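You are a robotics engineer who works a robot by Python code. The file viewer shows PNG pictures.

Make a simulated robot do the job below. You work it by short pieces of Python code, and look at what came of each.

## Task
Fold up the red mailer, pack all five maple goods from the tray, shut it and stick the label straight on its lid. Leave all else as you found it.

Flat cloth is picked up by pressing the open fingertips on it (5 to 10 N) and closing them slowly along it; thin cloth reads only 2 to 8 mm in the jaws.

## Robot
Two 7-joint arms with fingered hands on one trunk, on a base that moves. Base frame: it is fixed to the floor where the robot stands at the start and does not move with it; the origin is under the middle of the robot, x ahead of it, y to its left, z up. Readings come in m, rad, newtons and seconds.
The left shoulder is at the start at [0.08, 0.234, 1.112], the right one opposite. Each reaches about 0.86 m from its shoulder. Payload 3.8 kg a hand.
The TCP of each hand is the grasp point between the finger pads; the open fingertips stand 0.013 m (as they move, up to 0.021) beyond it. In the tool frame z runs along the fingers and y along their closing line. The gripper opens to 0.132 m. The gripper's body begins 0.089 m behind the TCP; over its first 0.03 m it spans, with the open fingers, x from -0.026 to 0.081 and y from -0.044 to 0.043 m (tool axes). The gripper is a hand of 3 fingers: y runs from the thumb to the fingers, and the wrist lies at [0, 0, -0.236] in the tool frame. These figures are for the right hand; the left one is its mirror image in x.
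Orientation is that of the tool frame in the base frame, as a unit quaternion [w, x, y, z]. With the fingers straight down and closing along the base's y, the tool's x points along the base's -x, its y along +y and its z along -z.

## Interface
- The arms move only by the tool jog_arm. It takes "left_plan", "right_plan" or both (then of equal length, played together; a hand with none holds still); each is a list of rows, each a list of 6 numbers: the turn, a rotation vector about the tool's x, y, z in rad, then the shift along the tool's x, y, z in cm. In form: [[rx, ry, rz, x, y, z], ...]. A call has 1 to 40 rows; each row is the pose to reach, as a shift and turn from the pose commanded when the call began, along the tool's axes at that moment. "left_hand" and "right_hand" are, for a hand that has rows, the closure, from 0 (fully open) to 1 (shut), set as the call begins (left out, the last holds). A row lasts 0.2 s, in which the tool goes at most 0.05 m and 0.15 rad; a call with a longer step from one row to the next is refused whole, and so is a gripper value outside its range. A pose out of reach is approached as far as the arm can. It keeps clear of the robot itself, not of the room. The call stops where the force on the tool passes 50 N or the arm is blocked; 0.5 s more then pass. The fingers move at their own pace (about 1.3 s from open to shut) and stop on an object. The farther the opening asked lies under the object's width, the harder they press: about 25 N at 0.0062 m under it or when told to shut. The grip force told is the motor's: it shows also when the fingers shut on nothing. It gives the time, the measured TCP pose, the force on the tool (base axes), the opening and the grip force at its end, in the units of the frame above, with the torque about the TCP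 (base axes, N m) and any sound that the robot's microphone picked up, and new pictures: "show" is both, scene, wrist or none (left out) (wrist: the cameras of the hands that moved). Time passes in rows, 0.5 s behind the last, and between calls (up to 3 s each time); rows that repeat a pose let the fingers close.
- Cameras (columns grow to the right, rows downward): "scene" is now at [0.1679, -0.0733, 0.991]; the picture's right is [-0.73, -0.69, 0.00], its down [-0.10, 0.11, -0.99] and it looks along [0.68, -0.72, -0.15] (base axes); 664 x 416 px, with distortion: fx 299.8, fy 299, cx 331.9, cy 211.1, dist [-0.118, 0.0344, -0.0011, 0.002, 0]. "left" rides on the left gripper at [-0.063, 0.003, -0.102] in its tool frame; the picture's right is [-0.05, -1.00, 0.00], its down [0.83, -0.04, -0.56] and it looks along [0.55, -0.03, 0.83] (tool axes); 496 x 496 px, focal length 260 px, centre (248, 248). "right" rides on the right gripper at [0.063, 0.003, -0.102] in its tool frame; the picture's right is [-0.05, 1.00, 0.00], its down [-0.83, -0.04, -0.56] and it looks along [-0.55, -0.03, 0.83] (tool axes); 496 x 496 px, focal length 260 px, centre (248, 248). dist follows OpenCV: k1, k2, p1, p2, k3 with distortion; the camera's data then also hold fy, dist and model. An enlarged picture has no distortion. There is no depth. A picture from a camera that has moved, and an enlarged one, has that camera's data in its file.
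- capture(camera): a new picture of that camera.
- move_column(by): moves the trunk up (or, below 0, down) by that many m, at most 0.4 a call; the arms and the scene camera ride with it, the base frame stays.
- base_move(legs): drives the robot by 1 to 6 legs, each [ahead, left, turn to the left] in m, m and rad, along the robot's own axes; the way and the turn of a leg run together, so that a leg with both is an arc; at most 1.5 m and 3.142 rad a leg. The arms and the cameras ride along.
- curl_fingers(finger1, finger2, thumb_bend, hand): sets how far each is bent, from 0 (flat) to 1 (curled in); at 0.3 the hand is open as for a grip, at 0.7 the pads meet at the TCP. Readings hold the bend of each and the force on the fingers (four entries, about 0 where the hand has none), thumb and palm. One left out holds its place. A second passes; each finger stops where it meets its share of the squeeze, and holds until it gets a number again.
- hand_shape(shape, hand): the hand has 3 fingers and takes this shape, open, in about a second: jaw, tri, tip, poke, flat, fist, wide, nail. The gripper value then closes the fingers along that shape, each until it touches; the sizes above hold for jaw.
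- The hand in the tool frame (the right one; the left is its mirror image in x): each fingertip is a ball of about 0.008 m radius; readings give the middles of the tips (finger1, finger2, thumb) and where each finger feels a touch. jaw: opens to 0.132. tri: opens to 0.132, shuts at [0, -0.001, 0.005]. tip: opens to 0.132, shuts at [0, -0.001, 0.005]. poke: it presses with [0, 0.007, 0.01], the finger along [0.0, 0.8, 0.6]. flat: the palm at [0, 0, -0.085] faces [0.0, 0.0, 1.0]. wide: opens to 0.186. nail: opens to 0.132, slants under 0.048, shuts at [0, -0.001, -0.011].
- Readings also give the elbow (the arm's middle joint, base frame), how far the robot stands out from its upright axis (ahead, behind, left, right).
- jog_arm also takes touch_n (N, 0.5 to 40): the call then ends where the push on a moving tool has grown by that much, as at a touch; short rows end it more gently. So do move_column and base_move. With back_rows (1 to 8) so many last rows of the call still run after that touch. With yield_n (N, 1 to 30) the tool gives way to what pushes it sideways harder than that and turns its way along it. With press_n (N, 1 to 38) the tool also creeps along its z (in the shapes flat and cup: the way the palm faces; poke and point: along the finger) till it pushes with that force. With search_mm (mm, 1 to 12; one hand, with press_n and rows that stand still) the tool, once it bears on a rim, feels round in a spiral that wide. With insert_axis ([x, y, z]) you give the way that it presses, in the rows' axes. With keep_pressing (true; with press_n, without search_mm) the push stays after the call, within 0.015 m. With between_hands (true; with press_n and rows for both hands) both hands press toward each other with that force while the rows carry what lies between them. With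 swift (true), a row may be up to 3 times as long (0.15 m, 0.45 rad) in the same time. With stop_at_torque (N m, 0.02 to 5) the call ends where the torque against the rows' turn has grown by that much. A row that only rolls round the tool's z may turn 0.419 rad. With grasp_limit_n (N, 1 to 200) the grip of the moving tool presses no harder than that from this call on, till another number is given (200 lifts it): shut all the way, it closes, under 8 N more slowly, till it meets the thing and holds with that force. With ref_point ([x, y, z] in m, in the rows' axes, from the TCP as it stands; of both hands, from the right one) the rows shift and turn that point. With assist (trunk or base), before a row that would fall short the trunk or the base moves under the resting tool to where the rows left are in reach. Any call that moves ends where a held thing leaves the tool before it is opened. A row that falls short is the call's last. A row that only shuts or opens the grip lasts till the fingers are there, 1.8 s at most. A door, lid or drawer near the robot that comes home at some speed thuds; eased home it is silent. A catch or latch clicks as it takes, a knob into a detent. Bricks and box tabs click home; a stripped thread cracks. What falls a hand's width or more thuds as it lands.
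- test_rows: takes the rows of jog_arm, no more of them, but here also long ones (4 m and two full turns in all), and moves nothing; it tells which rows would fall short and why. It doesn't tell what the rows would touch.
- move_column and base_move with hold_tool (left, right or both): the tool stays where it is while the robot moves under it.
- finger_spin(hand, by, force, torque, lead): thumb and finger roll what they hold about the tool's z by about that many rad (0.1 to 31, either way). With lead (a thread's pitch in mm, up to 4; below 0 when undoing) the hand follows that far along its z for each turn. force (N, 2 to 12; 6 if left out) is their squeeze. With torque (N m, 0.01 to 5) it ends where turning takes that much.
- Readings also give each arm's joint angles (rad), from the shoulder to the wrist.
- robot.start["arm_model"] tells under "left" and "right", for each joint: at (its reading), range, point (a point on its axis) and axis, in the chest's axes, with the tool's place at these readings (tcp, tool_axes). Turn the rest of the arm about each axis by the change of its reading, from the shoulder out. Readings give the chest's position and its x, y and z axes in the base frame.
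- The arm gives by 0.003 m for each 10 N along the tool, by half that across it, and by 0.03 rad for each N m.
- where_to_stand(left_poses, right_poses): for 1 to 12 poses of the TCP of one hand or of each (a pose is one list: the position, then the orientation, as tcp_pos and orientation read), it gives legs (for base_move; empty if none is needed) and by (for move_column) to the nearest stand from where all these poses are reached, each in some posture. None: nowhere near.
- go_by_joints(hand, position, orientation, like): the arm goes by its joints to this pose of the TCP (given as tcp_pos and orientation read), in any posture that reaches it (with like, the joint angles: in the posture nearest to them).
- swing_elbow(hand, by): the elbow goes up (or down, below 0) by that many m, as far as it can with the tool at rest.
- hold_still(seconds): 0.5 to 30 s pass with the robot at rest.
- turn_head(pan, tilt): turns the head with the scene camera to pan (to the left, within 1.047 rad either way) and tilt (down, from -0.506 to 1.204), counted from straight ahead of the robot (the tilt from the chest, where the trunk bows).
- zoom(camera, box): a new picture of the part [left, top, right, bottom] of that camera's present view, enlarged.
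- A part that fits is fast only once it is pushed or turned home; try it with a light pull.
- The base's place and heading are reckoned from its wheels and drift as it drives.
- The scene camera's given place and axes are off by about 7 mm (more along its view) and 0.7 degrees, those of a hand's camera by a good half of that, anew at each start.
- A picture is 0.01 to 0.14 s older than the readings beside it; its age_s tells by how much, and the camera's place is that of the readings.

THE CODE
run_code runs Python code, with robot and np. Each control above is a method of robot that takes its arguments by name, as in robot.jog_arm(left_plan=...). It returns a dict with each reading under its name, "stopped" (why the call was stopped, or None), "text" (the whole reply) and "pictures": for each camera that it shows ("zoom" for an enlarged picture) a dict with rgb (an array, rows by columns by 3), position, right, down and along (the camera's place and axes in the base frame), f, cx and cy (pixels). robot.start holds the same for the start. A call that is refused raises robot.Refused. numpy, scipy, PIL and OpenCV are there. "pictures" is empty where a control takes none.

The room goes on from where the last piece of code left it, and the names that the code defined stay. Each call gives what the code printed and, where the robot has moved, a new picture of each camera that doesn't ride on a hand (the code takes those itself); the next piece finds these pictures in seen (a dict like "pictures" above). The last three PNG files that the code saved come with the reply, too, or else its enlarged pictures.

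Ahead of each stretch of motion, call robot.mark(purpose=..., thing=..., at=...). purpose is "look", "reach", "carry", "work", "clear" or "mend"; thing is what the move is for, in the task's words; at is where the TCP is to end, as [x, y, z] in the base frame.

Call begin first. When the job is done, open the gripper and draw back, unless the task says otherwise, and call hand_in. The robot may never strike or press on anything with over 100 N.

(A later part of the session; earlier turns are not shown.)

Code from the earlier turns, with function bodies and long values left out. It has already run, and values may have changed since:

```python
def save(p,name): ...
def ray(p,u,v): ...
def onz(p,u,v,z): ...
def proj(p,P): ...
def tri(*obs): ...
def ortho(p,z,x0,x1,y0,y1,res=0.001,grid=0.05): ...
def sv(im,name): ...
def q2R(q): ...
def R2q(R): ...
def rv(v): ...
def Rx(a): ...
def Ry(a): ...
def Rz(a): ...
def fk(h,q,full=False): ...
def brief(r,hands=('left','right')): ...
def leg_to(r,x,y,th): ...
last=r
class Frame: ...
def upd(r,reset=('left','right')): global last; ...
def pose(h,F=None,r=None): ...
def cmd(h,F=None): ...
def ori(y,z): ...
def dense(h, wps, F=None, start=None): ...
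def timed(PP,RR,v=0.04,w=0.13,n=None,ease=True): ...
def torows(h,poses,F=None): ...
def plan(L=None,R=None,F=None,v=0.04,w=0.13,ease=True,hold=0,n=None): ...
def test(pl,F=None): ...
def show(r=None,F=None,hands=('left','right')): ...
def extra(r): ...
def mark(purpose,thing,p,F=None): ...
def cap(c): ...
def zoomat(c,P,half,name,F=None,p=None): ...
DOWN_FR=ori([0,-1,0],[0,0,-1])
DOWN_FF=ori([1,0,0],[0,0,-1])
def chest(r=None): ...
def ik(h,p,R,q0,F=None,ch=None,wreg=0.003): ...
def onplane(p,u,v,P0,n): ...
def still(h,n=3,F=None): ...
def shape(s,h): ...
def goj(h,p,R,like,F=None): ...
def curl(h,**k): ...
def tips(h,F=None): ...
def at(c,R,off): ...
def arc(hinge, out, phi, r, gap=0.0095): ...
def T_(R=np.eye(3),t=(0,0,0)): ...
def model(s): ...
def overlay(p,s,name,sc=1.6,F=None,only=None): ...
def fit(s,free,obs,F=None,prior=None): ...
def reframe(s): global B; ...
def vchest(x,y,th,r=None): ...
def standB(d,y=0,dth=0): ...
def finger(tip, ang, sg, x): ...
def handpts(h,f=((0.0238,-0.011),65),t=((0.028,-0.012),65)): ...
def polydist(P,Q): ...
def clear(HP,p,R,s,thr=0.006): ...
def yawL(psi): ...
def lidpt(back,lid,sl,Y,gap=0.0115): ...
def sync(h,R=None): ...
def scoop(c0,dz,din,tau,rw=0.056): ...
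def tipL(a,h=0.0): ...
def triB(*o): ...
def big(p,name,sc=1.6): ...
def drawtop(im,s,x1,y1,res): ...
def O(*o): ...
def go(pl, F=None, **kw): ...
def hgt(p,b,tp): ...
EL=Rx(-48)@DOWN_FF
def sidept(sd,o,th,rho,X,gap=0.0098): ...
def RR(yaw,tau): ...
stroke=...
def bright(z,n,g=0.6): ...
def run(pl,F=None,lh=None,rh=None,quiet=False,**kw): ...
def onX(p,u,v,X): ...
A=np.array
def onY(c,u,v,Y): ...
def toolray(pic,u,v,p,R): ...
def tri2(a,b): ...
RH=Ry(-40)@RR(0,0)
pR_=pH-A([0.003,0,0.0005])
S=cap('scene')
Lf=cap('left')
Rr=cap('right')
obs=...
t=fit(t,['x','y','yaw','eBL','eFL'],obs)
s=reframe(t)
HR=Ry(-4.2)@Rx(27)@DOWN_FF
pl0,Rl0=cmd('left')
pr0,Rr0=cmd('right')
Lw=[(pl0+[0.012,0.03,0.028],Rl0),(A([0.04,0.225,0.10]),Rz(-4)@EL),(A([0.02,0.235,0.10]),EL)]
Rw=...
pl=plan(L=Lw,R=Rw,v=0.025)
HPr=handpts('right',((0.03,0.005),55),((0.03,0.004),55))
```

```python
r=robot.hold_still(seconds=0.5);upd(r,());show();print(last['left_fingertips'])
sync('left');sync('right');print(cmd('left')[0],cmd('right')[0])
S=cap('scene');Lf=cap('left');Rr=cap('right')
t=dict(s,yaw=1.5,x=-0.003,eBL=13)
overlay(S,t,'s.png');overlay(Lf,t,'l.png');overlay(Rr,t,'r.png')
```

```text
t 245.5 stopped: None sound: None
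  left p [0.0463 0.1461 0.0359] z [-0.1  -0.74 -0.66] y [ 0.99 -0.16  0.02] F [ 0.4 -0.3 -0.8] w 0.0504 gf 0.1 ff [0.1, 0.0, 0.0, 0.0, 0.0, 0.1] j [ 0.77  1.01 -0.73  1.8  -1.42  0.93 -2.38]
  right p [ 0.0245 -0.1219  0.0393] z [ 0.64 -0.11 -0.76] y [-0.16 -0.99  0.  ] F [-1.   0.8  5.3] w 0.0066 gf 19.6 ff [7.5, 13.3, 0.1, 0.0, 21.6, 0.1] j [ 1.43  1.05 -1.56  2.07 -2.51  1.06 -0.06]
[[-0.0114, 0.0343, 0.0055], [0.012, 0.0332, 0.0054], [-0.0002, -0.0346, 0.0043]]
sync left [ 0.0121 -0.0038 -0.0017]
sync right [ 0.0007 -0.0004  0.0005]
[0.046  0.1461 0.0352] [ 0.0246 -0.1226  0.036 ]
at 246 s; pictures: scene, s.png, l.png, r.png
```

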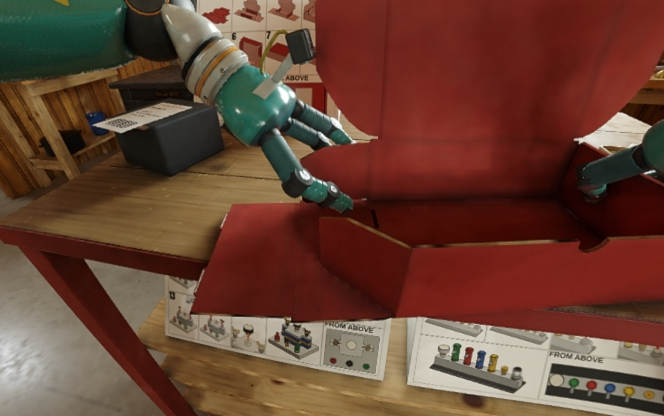

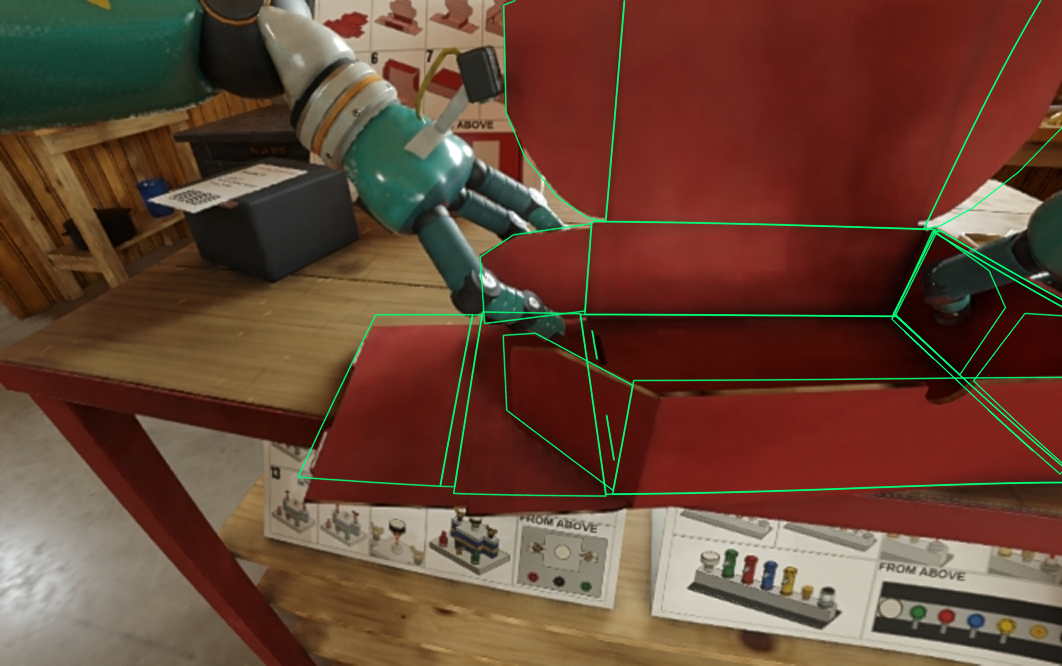

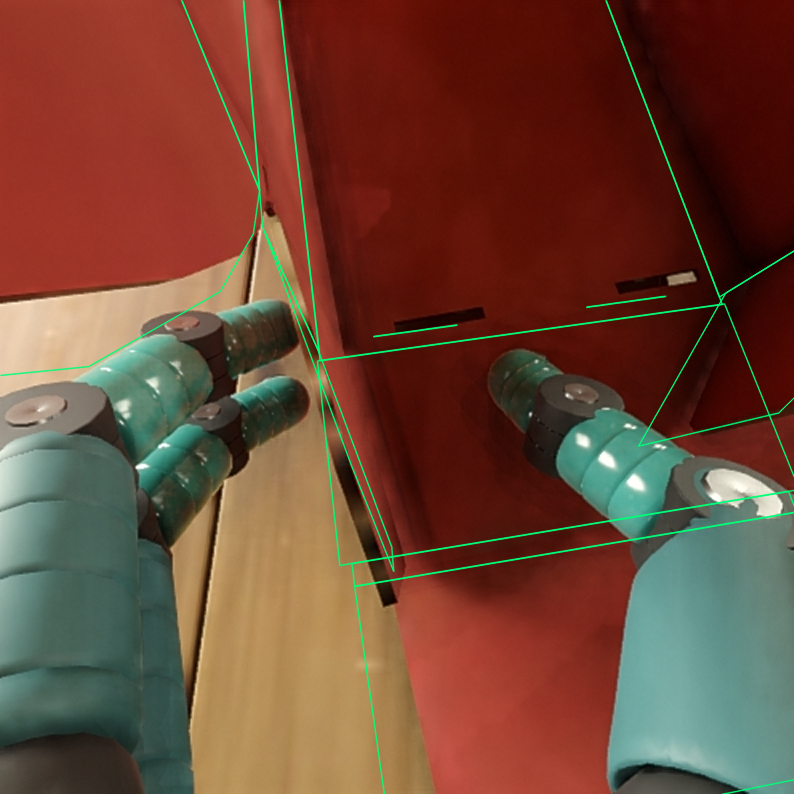

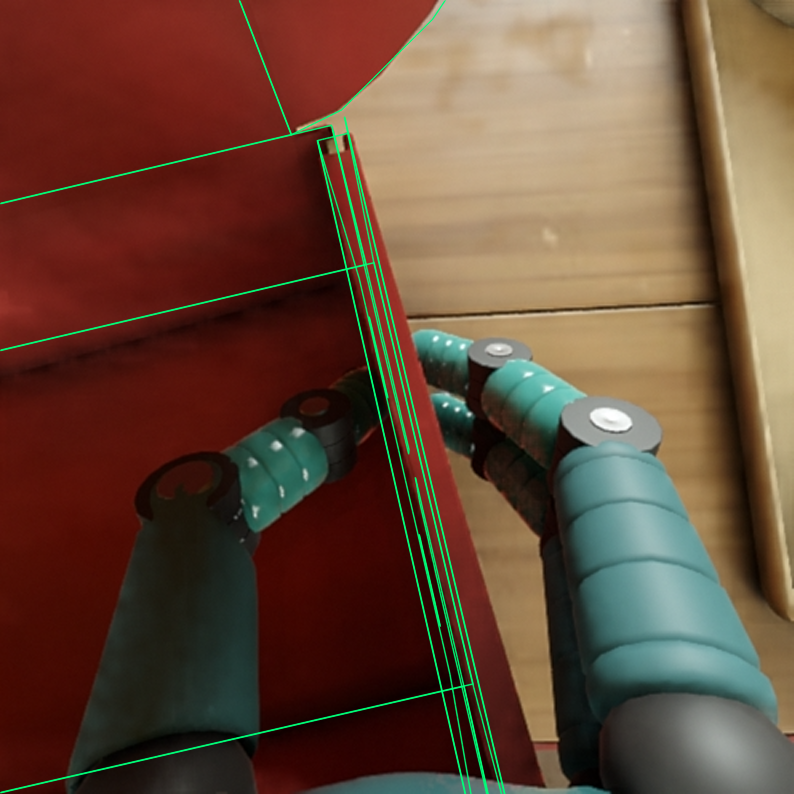

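```python
obs=O((Lf,'slotBL',1,395,326),(Lf,'slotBL',0,484,313),(Lf,'slotFL',0,616,288),(Lf,'slotFL',1,697,277),(S,'bL',3,306,503),(S,'bL',2,372,326),(S,'base',0,628,507),(Rr,'aR',1,349,145))
t=fit(dict(t,front=87),['x','y','yaw'],obs)
s=reframe(t); s.update(eBL=5,eFL=45,oL=1,aL=0)
pl0,Rl0=cmd('left'); pr0,Rr0=cmd('right'); print(pl0,pr0)
Lw=[(pl0+[0.010,0.03,0.028],Rl0),(A([0.055,0.225,0.10]),Rz(-6)@EL),(A([0.02,0.24,0.10]),EL)]
Rw=[(pr0+[-0.004,0,0.03],Rr0),(pr0+[-0.015,0.002,0.068],Rr0),(A([-0.012,-0.085,0.118]),Rz(40)@Ry(-15)@Rx(12)@DOWN_FR),(A([0.002,-0.04,0.10]),HR)]
pl=plan(L=Lw,R=Rw,v=0.03)
HPl=handpts('left',((0.036,0.005),50),((0.036,0.004),50))
for (p,R),(p2,R2_) in zip(pl['right'],pl['left']): print(clear(HPr,p,R,s,0.008),'|',clear(HPl,p2,R2_,s,0.008))
test(pl)
M=np.diag([1,-1,1.]); Mx=np.diag([-1,1,1.])
strokeL=[(A(p)*[1,-1,1],M@R@Mx) for p,R,_ in stroke]
for d,y,dth in ((0.445,0.03,0),(0.445,0.07,-5),(0.45,0.10,-10)):
    ch=vchest(*standB(d,y,dth)); print(d,y,dth,leg_to(last,*standB(d,y,dth)))
    q=A(last['left_joint angles'])
    for p,R in [(A([0.02,0.184,0.036]),EL),(A([0,0.095,0.036]),EL)]+strokeL[::2]:
        q,e1,e2,el=ik('left',p,R,q,ch=ch); print('  L',p.round(3),e1,e2,q.round(2),el.round(2))
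    q,e1,e2,el=ik('right',A([0.004,-0.035,0.019]),HR,A([0.95,0.95,-0.9,1.84,-1.62,1.1,-2.25]),ch=ch); print('  R',e1,e2,q.round(2))
```

```text
{'x': -0.0096, 'y': -0.0048, 'yaw': 3.6} res mm [2.  0.9 2.6 3.7 3.  0.6 3.3 2.2]
[0.0649 0.1472 0.0352] [ 0.0268 -0.1197  0.036 ]
 | cam-wL:-6
 | cam-wL:-3
 | cam-wL:2
 | cam-wL:8
 | 
 | 
 | 
 | 
 | 
 | 
 | 
 | 
 | 
 | 
 | 
 | 
 | 
 | 
 | 
19 rows: every row is in reach
left fingertips at the last pose, as now bent (base frame): [[0.532, -0.388, 0.965], [0.529, -0.372, 0.947], [0.463, -0.388, 0.955]]
right fingertips at the last pose, as now bent (base frame): [[0.524, -0.648, 0.963], [0.531, -0.668, 0.951], [0.506, -0.662, 0.958]]
0.445 0.03 0 [-0.005688610244579574, -0.19091476021839915, 0.37866356746774177]
  L [0.02  0.184 0.036] 0.0 0.0 [ 0.71  0.93 -0.54  1.62 -1.33  1.25 -2.66] [-0.25  0.5   0.17]
  L [0.    0.095 0.036] 0.0 0.0 [ 0.77  0.82 -0.64  1.75 -1.5   1.15 -2.42] [-0.22  0.46  0.16]
  L [-0.085  0.272  0.075] 0.0 0.0 [ 0.11  1.32 -0.09  2.17 -1.36  0.98 -1.51] [-0.4   0.58  0.24]
  L [-0.085  0.29  -0.02 ] 0.0 0.0 [-0.09  1.18 -0.2   2.05 -1.42  0.69 -0.92] [-0.45  0.57  0.19]
  L [-0.063  0.256  0.005] 0.0 0.0 [ 0.04  1.17 -0.26  2.1  -1.53  0.7  -0.73] [-0.42  0.57  0.18]
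  L [-0.062  0.211  0.096] 0.0 0.0 [ 0.32  1.25 -0.26  2.24 -1.52  0.91 -0.45] [-0.36  0.57  0.22]
  L [-0.06   0.119  0.127] 0.0 0.0 [ 0.93  1.04 -0.63  2.18 -1.61  1.3  -0.2 ] [-0.21  0.5   0.24]
  L [-0.058  0.07   0.096] 0.0 0.0 [ 1.46  0.79 -1.17  1.96 -1.6   1.48 -0.11] [-0.12  0.4   0.32]
  L [-0.057  0.071  0.054] 0.0 0.0 [ 1.59  0.72 -1.42  1.89 -1.6   1.41 -0.07] [-0.11  0.36  0.34]
  R 0.0 0.0 [ 1.09  0.88 -1.02  1.83 -1.71  1.14 -2.1 ]
0.445 0.07 -5 [-0.006629349407127987, -0.15145807224719246, 0.29139710486802534]
  L [0.02  0.184 0.036] 0.0 0.0 [ 0.66  1.   -0.56  1.74 -1.35  1.13 -2.55] [-0.22  0.54  0.18]
  L [0.    0.095 0.036] 0.0 0.0 [ 0.76  0.87 -0.68  1.83 -1.55  1.05 -2.29] [-0.19  0.5   0.16]
  L [-0.085  0.272  0.075] 0.0 0.0 [-0.01  1.25  0.01  2.3  -1.51  0.99 -1.33] [-0.37  0.62  0.22]
  L [-0.085  0.29  -0.02 ] 0.0 0.0 [-0.22  1.   -0.05  2.17 -1.67  0.79 -0.74] [-0.44  0.59  0.15]
  L [-0.063  0.256  0.005] 0.0 0.0 [-0.09  0.98 -0.1   2.21 -1.78  0.83 -0.56] [-0.41  0.58  0.14]
  L [-0.062  0.211  0.096] 0.0 0.0 [ 0.22  1.1  -0.12  2.34 -1.72  1.05 -0.28] [-0.33  0.59  0.17]
  L [-0.06   0.119  0.127] 0.0 0.0 [ 0.88  0.96 -0.55  2.24 -1.71  1.38 -0.06] [-0.18  0.51  0.21]
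  L [-0.058  0.07   0.096] 0.0 0.0 [ 1.44  0.76 -1.14  1.97 -1.63  1.51  0.  ] [-0.09  0.4   0.31]
  L [-0.057  0.071  0.054] 0.0 0.0 [ 1.58  0.7  -1.41  1.88 -1.61  1.42  0.03] [-0.08  0.37  0.34]
  R 0.0 0.0 [ 1.11  0.86 -1.02  1.76 -1.64  1.16 -2.24]
0.45 0.1 -10 [-0.01304159760829053, -0.1237878174493397, 0.20413064226830885]
  L [0.02  0.184 0.036] 0.0 0.0 [ 0.62  1.07 -0.56  1.81 -1.37  1.03 -2.47] [-0.2   0.56  0.19]
  L [0.    0.095 0.036] 0.0 0.0 [ 0.74  0.92 -0.7   1.88 -1.59  0.97 -2.2 ] [-0.17  0.52  0.17]
  L [-0.085  0.272  0.075] 0.0 0.0 [-0.1   1.2   0.09  2.38 -1.62  1.   -1.2 ] [-0.35  0.64  0.2 ]
  L [-0.085  0.29  -0.02 ] 0.0 0.0 [-0.31  0.87  0.03  2.25 -1.82  0.85 -0.65] [-0.44  0.6   0.13]
  L [-0.063  0.256  0.005] 0.0 0.0 [-0.17  0.86 -0.02  2.28 -1.92  0.9  -0.48] [-0.4   0.59  0.11]
  L [-0.062  0.211  0.096] 0.0 0.0 [ 0.15  1.01 -0.05  2.41 -1.84  1.13 -0.18] [-0.31  0.59  0.15]
  L [-0.06   0.119  0.127] 0.0 0.0 [ 0.84  0.94 -0.51  2.28 -1.78  1.42  0.04] [-0.15  0.51  0.2 ]
  L [-0.058  0.07   0.096] 0.0 0.0 [ 1.42  0.77 -1.12  1.97 -1.65  1.53  0.07] [-0.07  0.4   0.3 ]
  L [-0.057  0.071  0.054] 0.0 0.0 [ 1.57  0.71 -1.39  1.87 -1.61  1.43  0.09] [-0.06  0.37  0.33]
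  R 0.0 0.0 [ 1.15  0.8  -1.03  1.64 -1.59  1.2  -2.38]
at 246 s; pictures: scene
```

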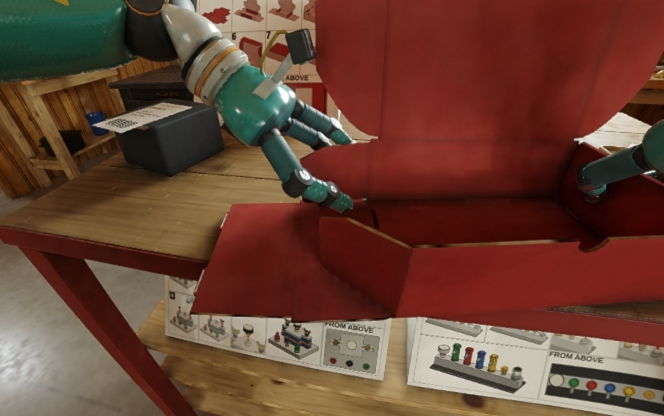

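```python
Lw=[(pl0+[-0.001,0.03,0.028],Rl0),(A([0.058,0.228,0.10]),Rz(-8)@EL),(A([0.02,0.24,0.10]),EL)]
pl=plan(L=Lw,R=Rw,v=0.03)
mark('mend','red mailer: change to a hold on the base',(0.002,-0.04,0.10))
r=go(plan(R=[(pr0+[0,0,0.004],Rr0)],v=0.01,ease=False),rh=0.68,grasp_limit_n=200)
pl=plan(L=Lw,R=Rw,v=0.03)
r=go(pl)
leg=leg_to(last,*standB(0.445,0.06,-4)); print(leg)
r=robot.base_move(legs=[leg],hold_tool='both'); upd(r,('left','right')); show(); extra(r)
r=robot.turn_head(pan=0.25,tilt=0.62);upd(r,())
S=cap('scene');Lf=cap('left');Rr=cap('right')
overlay(S,s,'s.png');overlay(Lf,s,'l.png');overlay(Rr,s,'r.png')
```

```text
t 246.2 stopped: stopped in row 1 (left hand): the held thing left the tool; the commanded pose is now the measured one sound: None
  right p [ 0.0263 -0.1195  0.0398] z [ 0.63 -0.15 -0.76] y [-0.22 -0.97  0.01] F [-0.9 -0.2 -0.7] w 0.0108 gf 0.0 ff [0.0, 0.2, 0.0, 0.1, 0.1, 0.1] j [ 1.43  1.05 -1.56  2.07 -2.51  1.07 -0.06]
   > right joints allow a turn about the tool's z of: [4.014, -3.84]
   > stopped in row 1 (left hand): the held thing left the tool; the commanded pose is now the measured one
sync right [ 0.0008 -0.0001 -0.0002]
sync right [-0.0001 -0.004  -0.0002]
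t 247.4 stopped: None sound: None
  right p [ 0.0283 -0.1143  0.0415] z [ 0.63 -0.14 -0.77] y [-0.22 -0.97 -0.  ] F [0.3 0.4 0.1] w 0.059 gf 0.0 ff [0.0, 0.0, 0.1, 0.0, 0.0, 0.1] j [ 1.43  1.04 -1.56  2.07 -2.5   1.07 -0.05]
   > right joints allow a turn about the tool's z of: [4.014, -3.84]
t 251.6 stopped: None sound: None
  left p [0.0182 0.24   0.0985] z [ 0.02 -0.75 -0.66] y [1.   0.01 0.03] F [0.5 0.1 0.2] w 0.0504 gf 0.0 ff [0.1, 0.0, 0.0, 0.0, 0.0, 0.1] j [ 0.47  1.45 -0.51  2.26 -1.43  0.69 -2.06]
  right p [ 0.0019 -0.0355  0.0984] z [ 0.06  0.46 -0.88] y [ 1.   -0.    0.07] F [-0.   0.5  0.5] w 0.0591 gf 0.0 ff [0.0, 0.1, 0.0, 0.0, 0.0, 0.0] j [ 1.49  0.97 -1.32  1.62 -1.15  1.16 -2.69]
   > left joints allow a turn about the tool's z of: [0.873, -5.236]
   > right joints allow a turn about the tool's z of: [6.283, -0.349]
[-0.005731157711468279, -0.16114918986609575, 0.3088503973879686]
t 255.5 stopped: None sound: None
  left p [0.0184 0.2384 0.0978] z [ 0.02 -0.75 -0.66] y [1.   0.   0.02] F [0.6 0.5 1.4] w 0.0504 gf 0.0 ff [0.1, 0.1, 0.1, 0.0, 0.0, 0.1] j [ 0.69  1.21 -0.52  1.74 -1.11  1.17 -2.66]
  right p [ 0.0019 -0.0383  0.1001] z [ 0.07  0.45 -0.89] y [ 1.   -0.    0.08] F [-0.8 -1.1 -0.7] w 0.0591 gf 0.0 ff [0.1, 0.1, 0.0, 0.0, 0.0, 0.0] j [ 1.53  1.03 -1.38  1.84 -1.33  0.97 -2.18]
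at 257 s; pictures: scene, s.png, l.png, r.png
```

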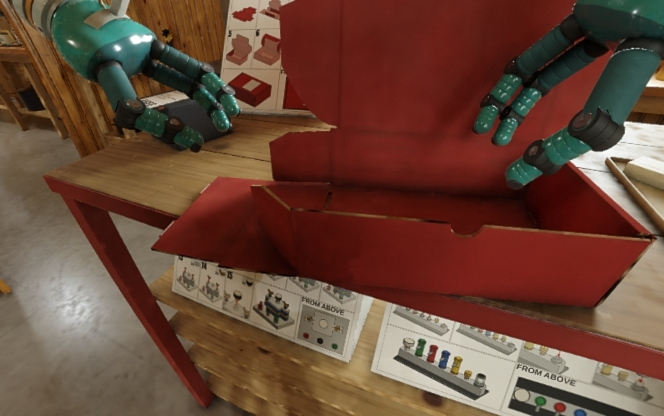

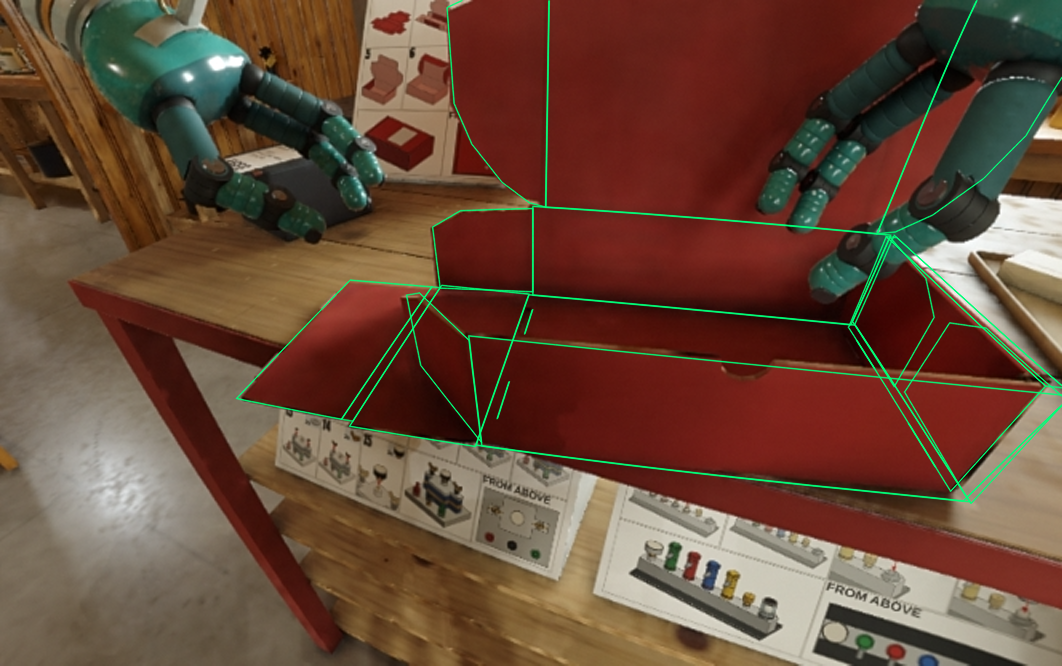

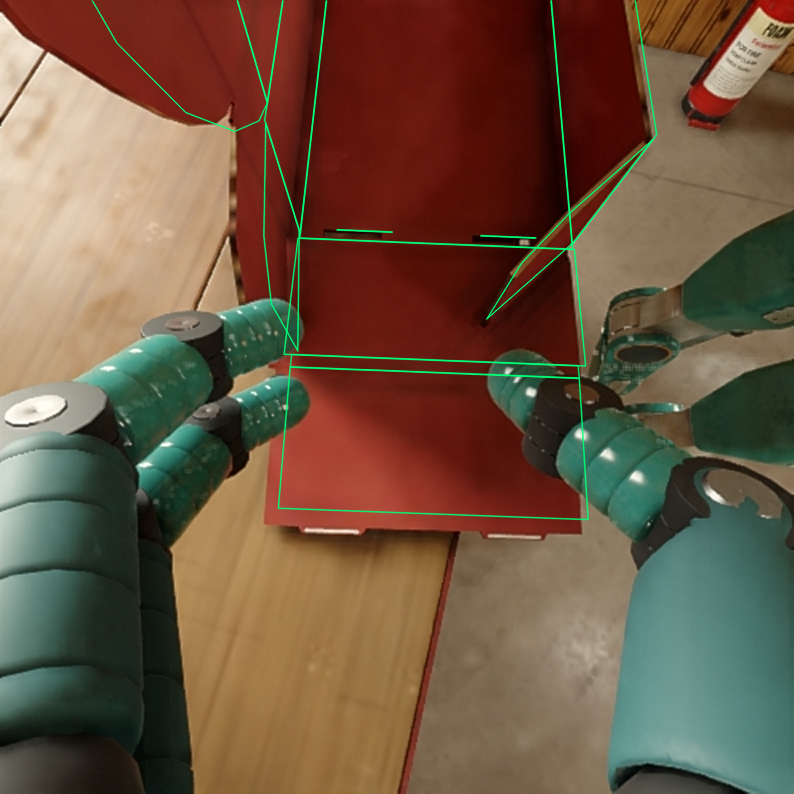

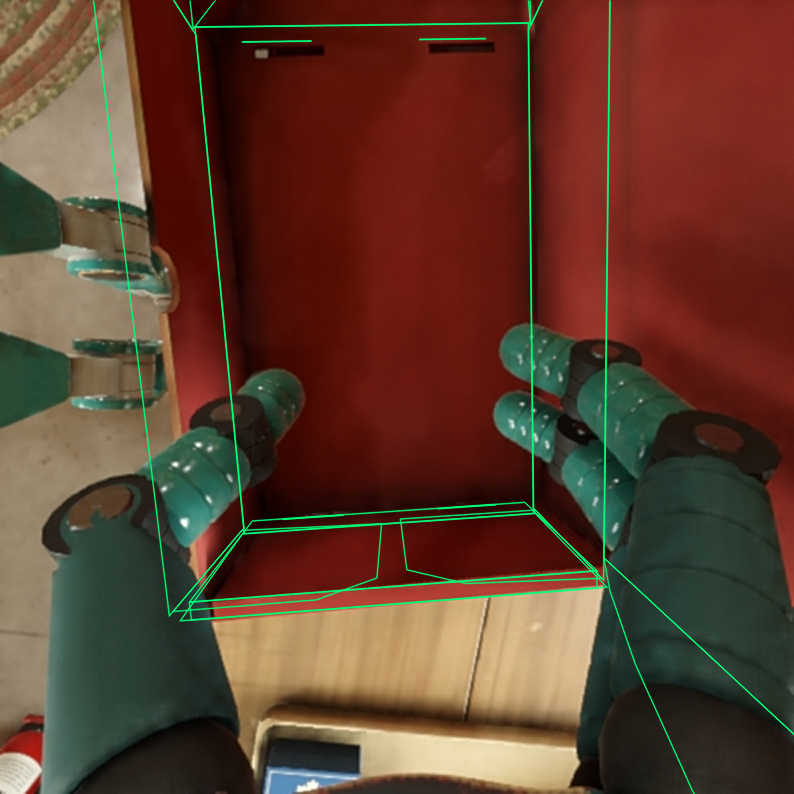

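```python
obs=O((Lf,'slotBL',1,324,233),(Lf,'slotBL',0,381,235),(Lf,'slotFL',0,473,239),(Lf,'slotFL',1,531,241),(Rr,'slotFL',1,255,53),(Rr,'slotFL',0,324,50),(Rr,'slotBL',0,429,48),(Rr,'slotBL',1,495,47),(S,'bL',3,243,397),(S,'base',0,480,443),(S,'base',1,955,493),(Rr,'base',(1,2),400,515))
t=fit(dict(s,front=89,back=89.5),['x','y','yaw'],obs); s=reframe(t); s.update(wL=-9,eFL=44)
sync('left');sync('right')
mark('reach','red mailer: hold the base',(0.004,-0.035,0.019))
r=go(plan(R=[(A([0.004,-0.036,0.07]),HR),(A([0.004,-0.035,0.023]),HR)],L=[(A([0.02,0.225,0.075]),EL)],v=0.025),lh=0.17)
p,R=cmd('right')
r=go(plan(R=[(p+[0,0,-0.010],None)],v=0.006,ease=False,hold=4),press_n=24,keep_pressing=True,insert_axis=list(R.T@[0,0,-1]))
S=cap('scene');Lf=cap('left');overlay(S,s,'s.png');overlay(Lf,s,'l.png')
```

```text
{'x': 0.0057, 'y': -0.0001, 'yaw': 0.4} res mm [3.1 2.5 2.8 3.7 3.9 3.5 3.5 3.8 2.4 2.8 3.8 3.8]
sync left [-0.0004 -0.0012  0.0001]
sync right [-0.0001  0.0002  0.0006]
t 258.0 stopped: None sound: None
  left p [0.0197 0.2252 0.0752] z [ 0.   -0.74 -0.67] y [1. 0. 0.] F [-0.4 -0.1  0.5] w 0.1505 gf 0.0 ff [0.1, 0.0, 0.1, 0.1, 0.1, 0.0] j [ 0.71  1.16 -0.57  1.71 -1.16  1.15 -2.64]
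  right p [ 0.0037 -0.0349  0.0243] z [ 0.07  0.45 -0.89] y [1.   0.   0.08] F [-0.  -0.1  0.6] w 0.0591 gf 0.0 ff [0.1, 0.0, 0.0, 0.1, 0.0, 0.0] j [ 1.41  0.94 -1.43  1.74 -1.43  0.88 -2.24]
   > left joints allow a turn about the tool's z of: [0.349, -6.283]
   > right joints allow a turn about the tool's z of: [6.283, -0.698]
t 259.5 stopped: None sound: None
  right p [ 0.0049 -0.0355  0.0198] z [ 0.06  0.46 -0.89] y [1.   0.   0.07] F [-0.7 -3.9 24.4] w 0.0591 gf 0.1 ff [0.0, 8.5, 0.1, 0.0, 16.1, 0.0] j [ 1.4   0.93 -1.42  1.72 -1.42  0.89 -2.26]
   > right_touch: [-, [-0.016, 0.0382, 0.0157], [-0.0054, -0.0428, 0.013]]
   > right joints allow a turn about the tool's z of: [6.283, -0.698]
sync right [-0.0006  0.0004 -0.0049]
at 259 s; pictures: scene, s.png, l.png
```

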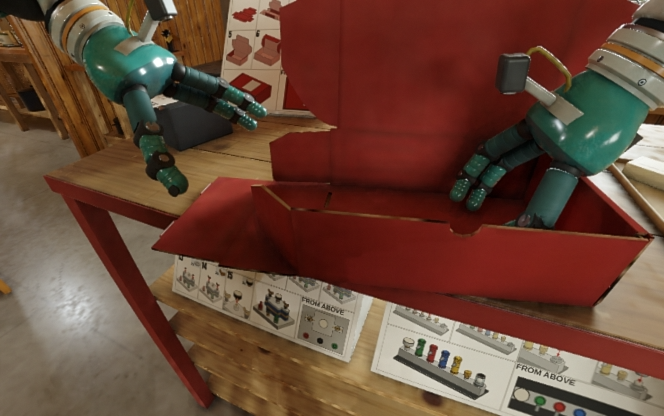

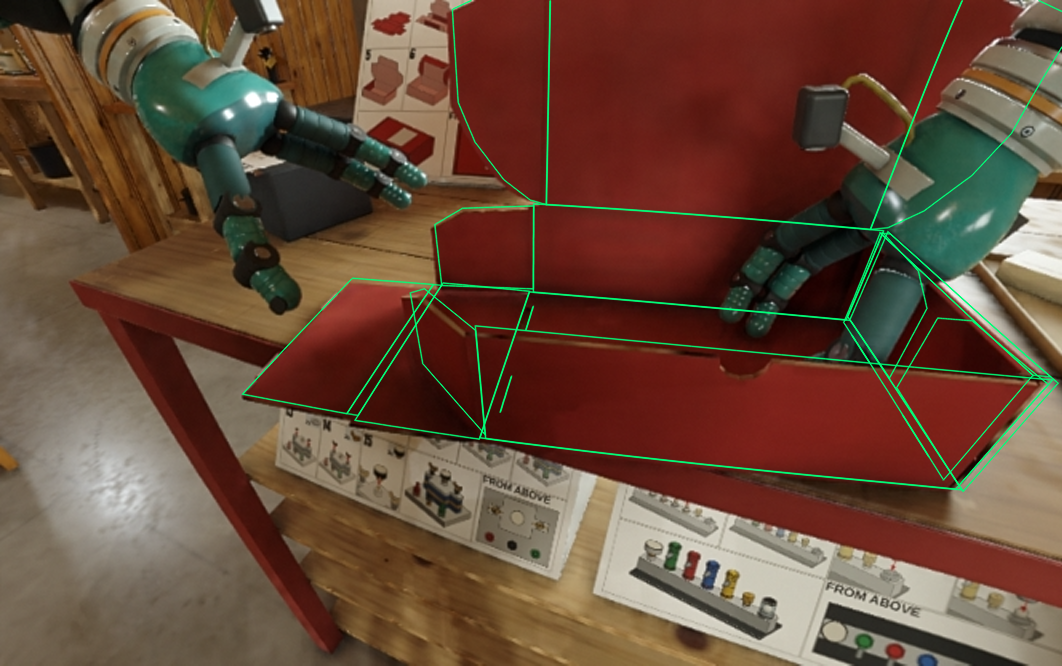

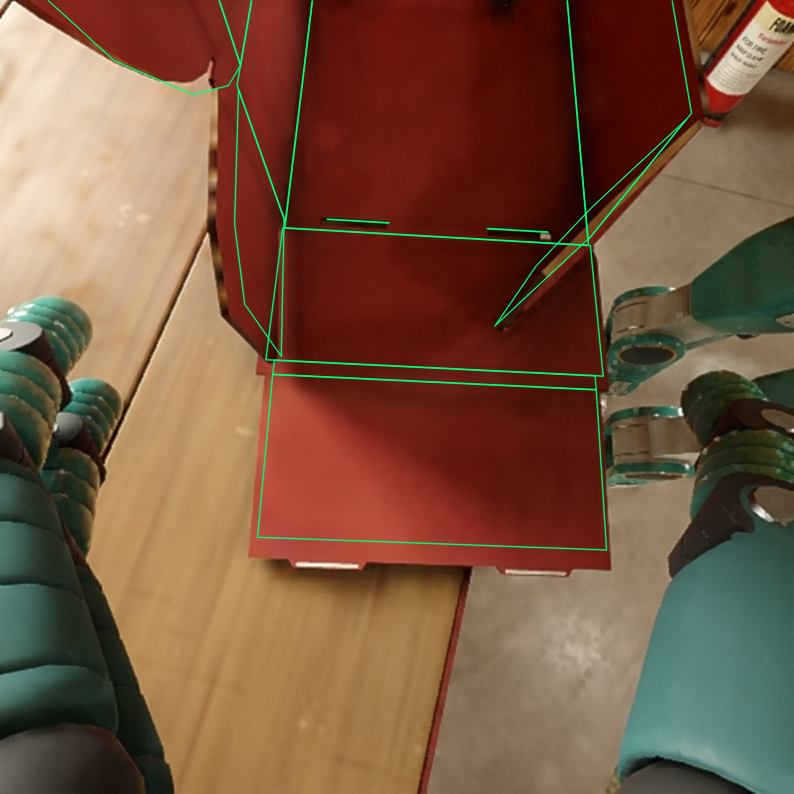

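```python
mark('work','red mailer: left ears',(0.0,0.095,0.036))
r=go(plan(L=[(A([0.02,0.205,0.05]),EL),(A([0.019,0.184,0.037]),EL)],v=0.02))
r=go(plan(L=[(A([0.005,0.170,0.035]),EL)],v=0.007,ease=False,hold=1),lh=0.52)
S=cap('scene');Lf=cap('left');big(S,'s.png');big(Lf,'l.png');print(last['left_fingertips'])
```

```text
t 261.4 stopped: None sound: None
  left p [0.0186 0.1836 0.0348] z [ 0.   -0.74 -0.67] y [1. 0. 0.] F [-0.2  0.9  0.2] w 0.1524 gf 0.0 ff [0.0, 0.0, 0.0, 0.1, 0.0, 0.0] j [ 0.72  1.04 -0.65  1.7  -1.27  1.08 -2.6 ]
   > right_touch: [-, [-0.0163, 0.0379, 0.0145], [-0.0051, -0.043, 0.0138]]
   > left joints allow a turn about the tool's z of: [0.349, -6.283]
t 262.7 stopped: None sound: None
  left p [0.0054 0.1693 0.0353] z [ 0.01 -0.74 -0.67] y [1.   0.01 0.  ] F [ 1.4  0.6 -0.3] w 0.1175 gf 0.0 ff [0.5, 0.4, 0.1, 0.1, 0.2, 0.0] j [ 0.71  1.05 -0.66  1.77 -1.31  1.04 -2.54]
   > left_touch: [[-0.0137, 0.0662, 0.006], [0.0085, 0.059, 0.0069], -]
   > right_touch: [-, [-0.0157, 0.0393, 0.0136], [-0.0045, -0.043, 0.0142]]
   > left joints allow a turn about the tool's z of: [0.349, -6.283]
[[-0.0118, 0.0732, 0.0048], [0.0129, 0.0663, 0.0047], [-0.0003, -0.059, 0.0049]]
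at 263 s; pictures: scene, s.png, l.png
```

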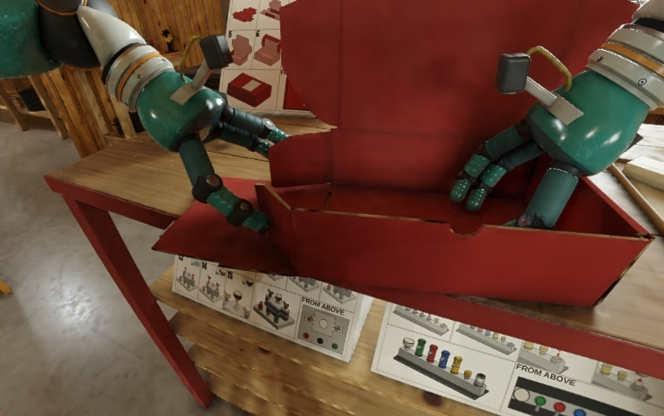

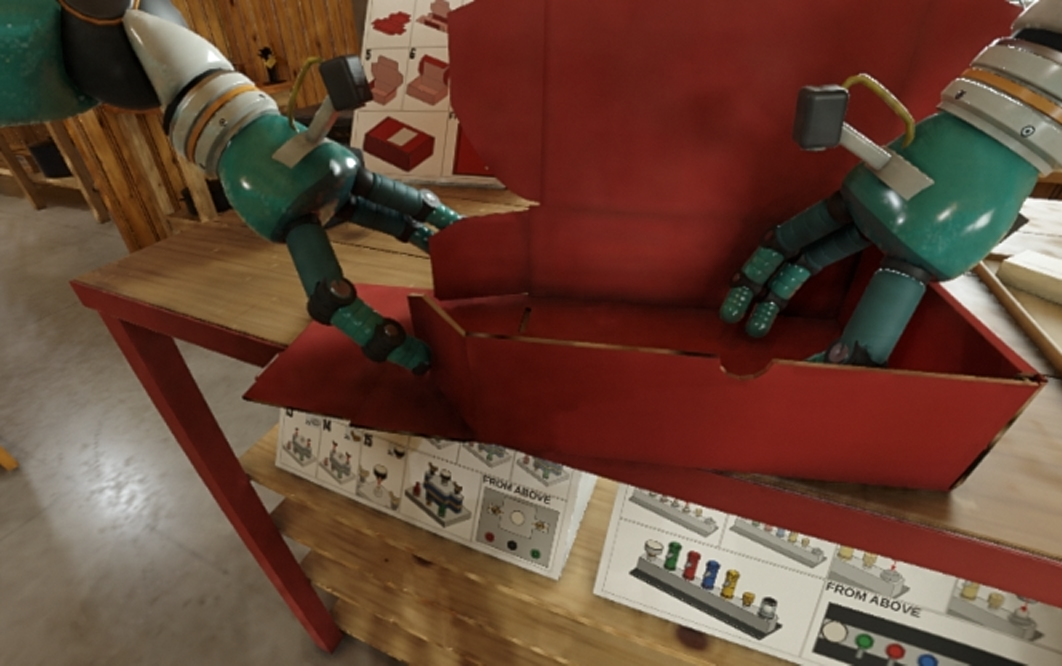

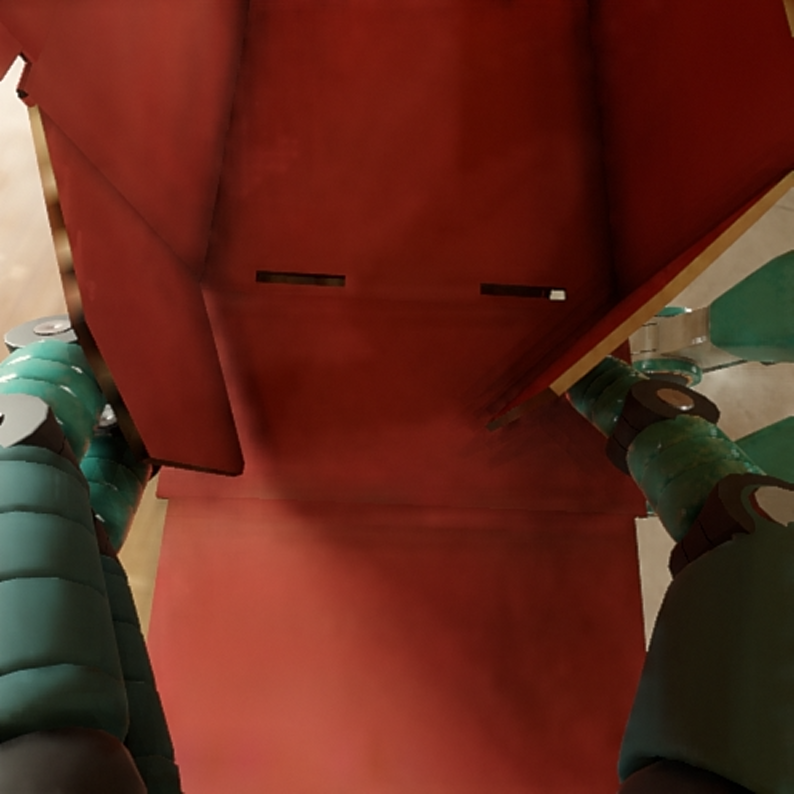

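```python
r=go(plan(L=[(A([-0.001,0.160,0.035]),EL),(A([-0.001,0.146,0.035]),EL)],v=0.003,ease=False,hold=2),lh=0.73)
S=cap('scene');Lf=cap('left');big(S,'s.png');big(Lf,'l.png');print(last['left_fingertips'])
```

```text
t 265.5 stopped: None sound: None
  left p [-0.0011  0.1473  0.0356] z [ 0.   -0.74 -0.67] y [1. 0. 0.] F [0.  2.2 0. ] w 0.0477 gf 1.1 ff [0.7, 0.0, 0.1, 0.0, 0.7, 0.0] j [ 0.73  1.02 -0.69  1.8  -1.36  1.01 -2.47]
   > left_touch: [[-0.0158, 0.0313, 0.0137], -, [-0.0046, -0.0358, 0.0146]]
   > right_touch: [-, [-0.0167, 0.0385, 0.0147], [-0.0048, -0.0427, 0.0139]]
   > left joints allow a turn about the tool's z of: [0.524, -6.283]
[[-0.0122, 0.0306, 0.0038], [0.0118, 0.0323, 0.0057], [0.0008, -0.0317, 0.0039]]
at 266 s; pictures: scene, s.png, l.png
```

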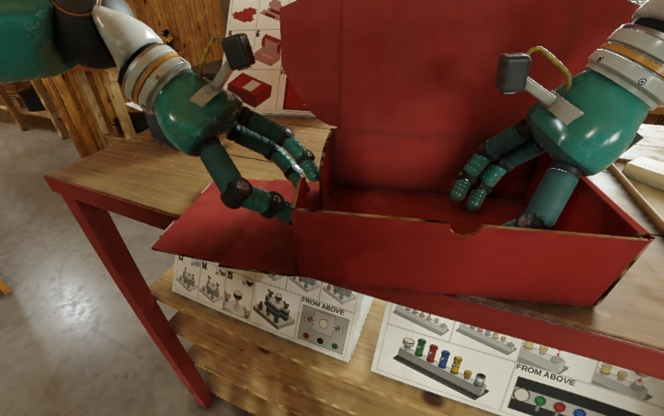

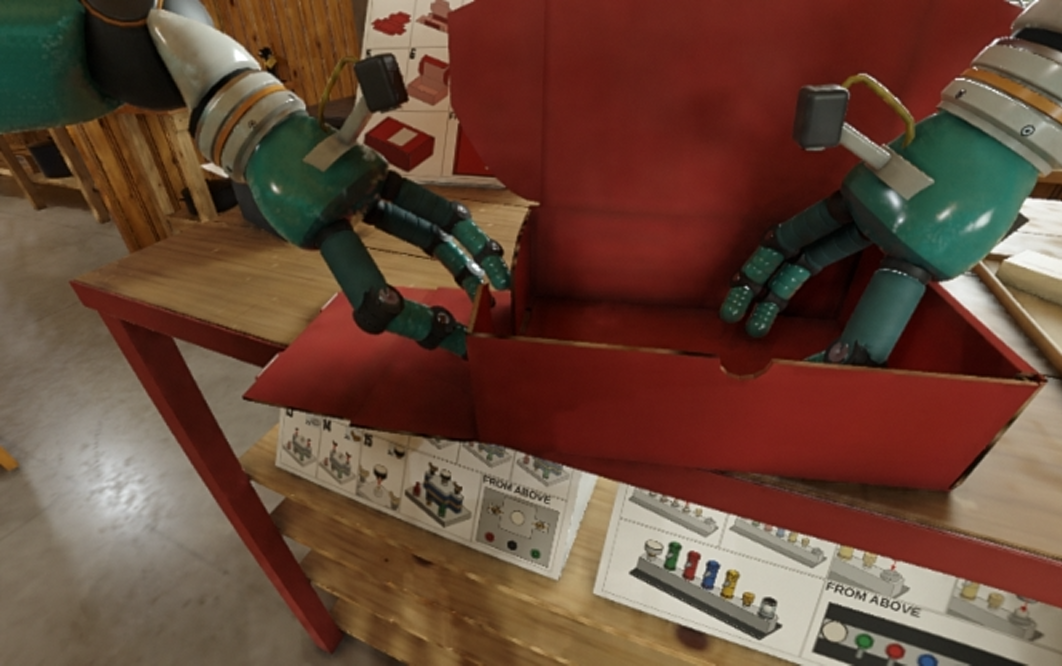

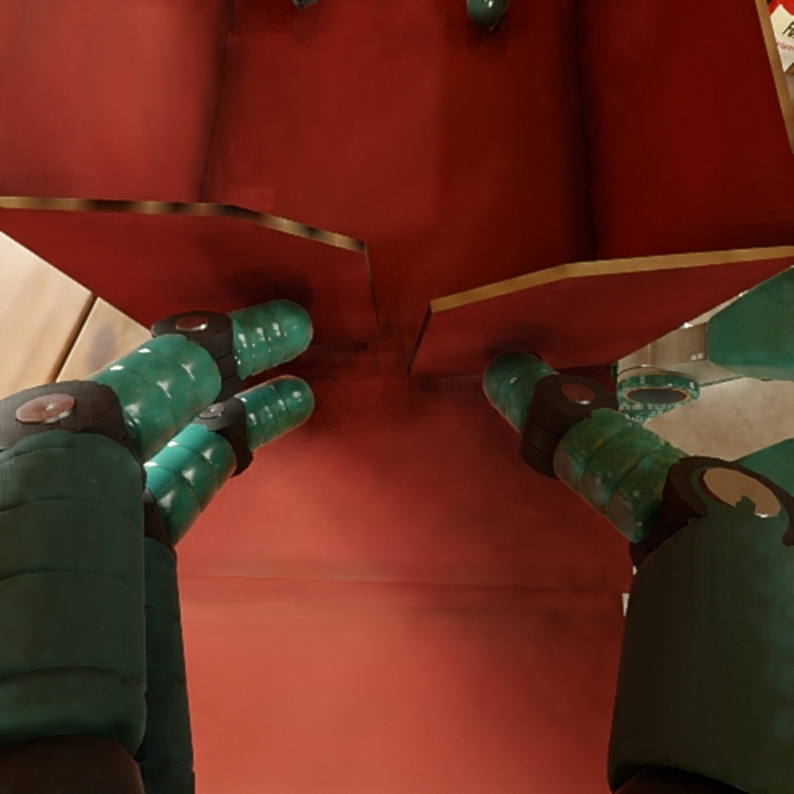

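```python
r=go(plan(L=[(A([-0.001,0.094,0.036]),EL)],v=0.012,hold=1))
Lf=cap('left');big(Lf,'l0.png')
mark('clear','red mailer: left ears',(-0.02,0.20,0.075))
r=go(plan(L=[(A([-0.001,0.15,0.04]),EL),(A([-0.02,0.20,0.075]),EL)],v=0.03))
S=cap('scene');Lf=cap('left');s.update(eFL=90,eBL=90);overlay(S,s,'s.png');overlay(Lf,s,'l.png')
```

```text
t 267.0 stopped: None sound: None
  left p [-0.0004  0.0943  0.0357] z [ 0.   -0.75 -0.67] y [1. 0. 0.] F [-1.7  3.8  1.2] w 0.0484 gf 0.8 ff [2.7, 0.1, 0.1, 0.0, 0.9, 0.1] j [ 0.81  0.92 -0.76  1.8  -1.48  0.98 -2.34]
   > left_touch: [[-0.015, 0.0528, -0.0071], -, [-0.005, -0.0358, 0.0139]]
   > right_touch: [-, [-0.0157, 0.038, 0.0141], [-0.0052, -0.0432, 0.0132]]
   > left joints allow a turn about the tool's z of: [0.524, -6.283]
t 268.3 stopped: stopped in row 5 (left hand): the held thing left the tool; the commanded pose is now the measured one sound: None
  left p [-0.0021  0.1523  0.0434] z [ 0.   -0.74 -0.67] y [1. 0. 0.] F [0.  0.  0.1] w 0.0498 gf 0.1 ff [0.0, 0.1, 0.0, 0.1, 0.1, 0.1] j [ 0.72  1.04 -0.67  1.81 -1.34  1.03 -2.47]
   > right_touch: [-, [-0.0161, 0.039, 0.0142], [-0.0059, -0.0429, 0.0137]]
   > left joints allow a turn about the tool's z of: [0.524, -6.283]
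   > stopped in row 5 (left hand): the held thing left the tool; the commanded pose is now the measured one
sync left [-0.0003  0.0011 -0.0011]
sync left [0. 0. 0.]
t 269.4 stopped: None sound: None
  left p [-0.0194  0.1991  0.0756] z [ 0.   -0.74 -0.67] y [1. 0. 0.] F [0.7 0.7 0.8] w 0.0498 gf 0.0 ff [0.0, 0.0, 0.0, 0.1, 0.0, 0.1] j [ 0.65  1.18 -0.56  1.89 -1.23  1.06 -2.52]
   > right_touch: [-, [-0.0161, 0.0393, 0.0137], [-0.0043, -0.0425, 0.0149]]
   > left joints allow a turn about the tool's z of: [0.524, -6.283]
at 269 s; pictures: scene, l0.png, s.png, l.png
```

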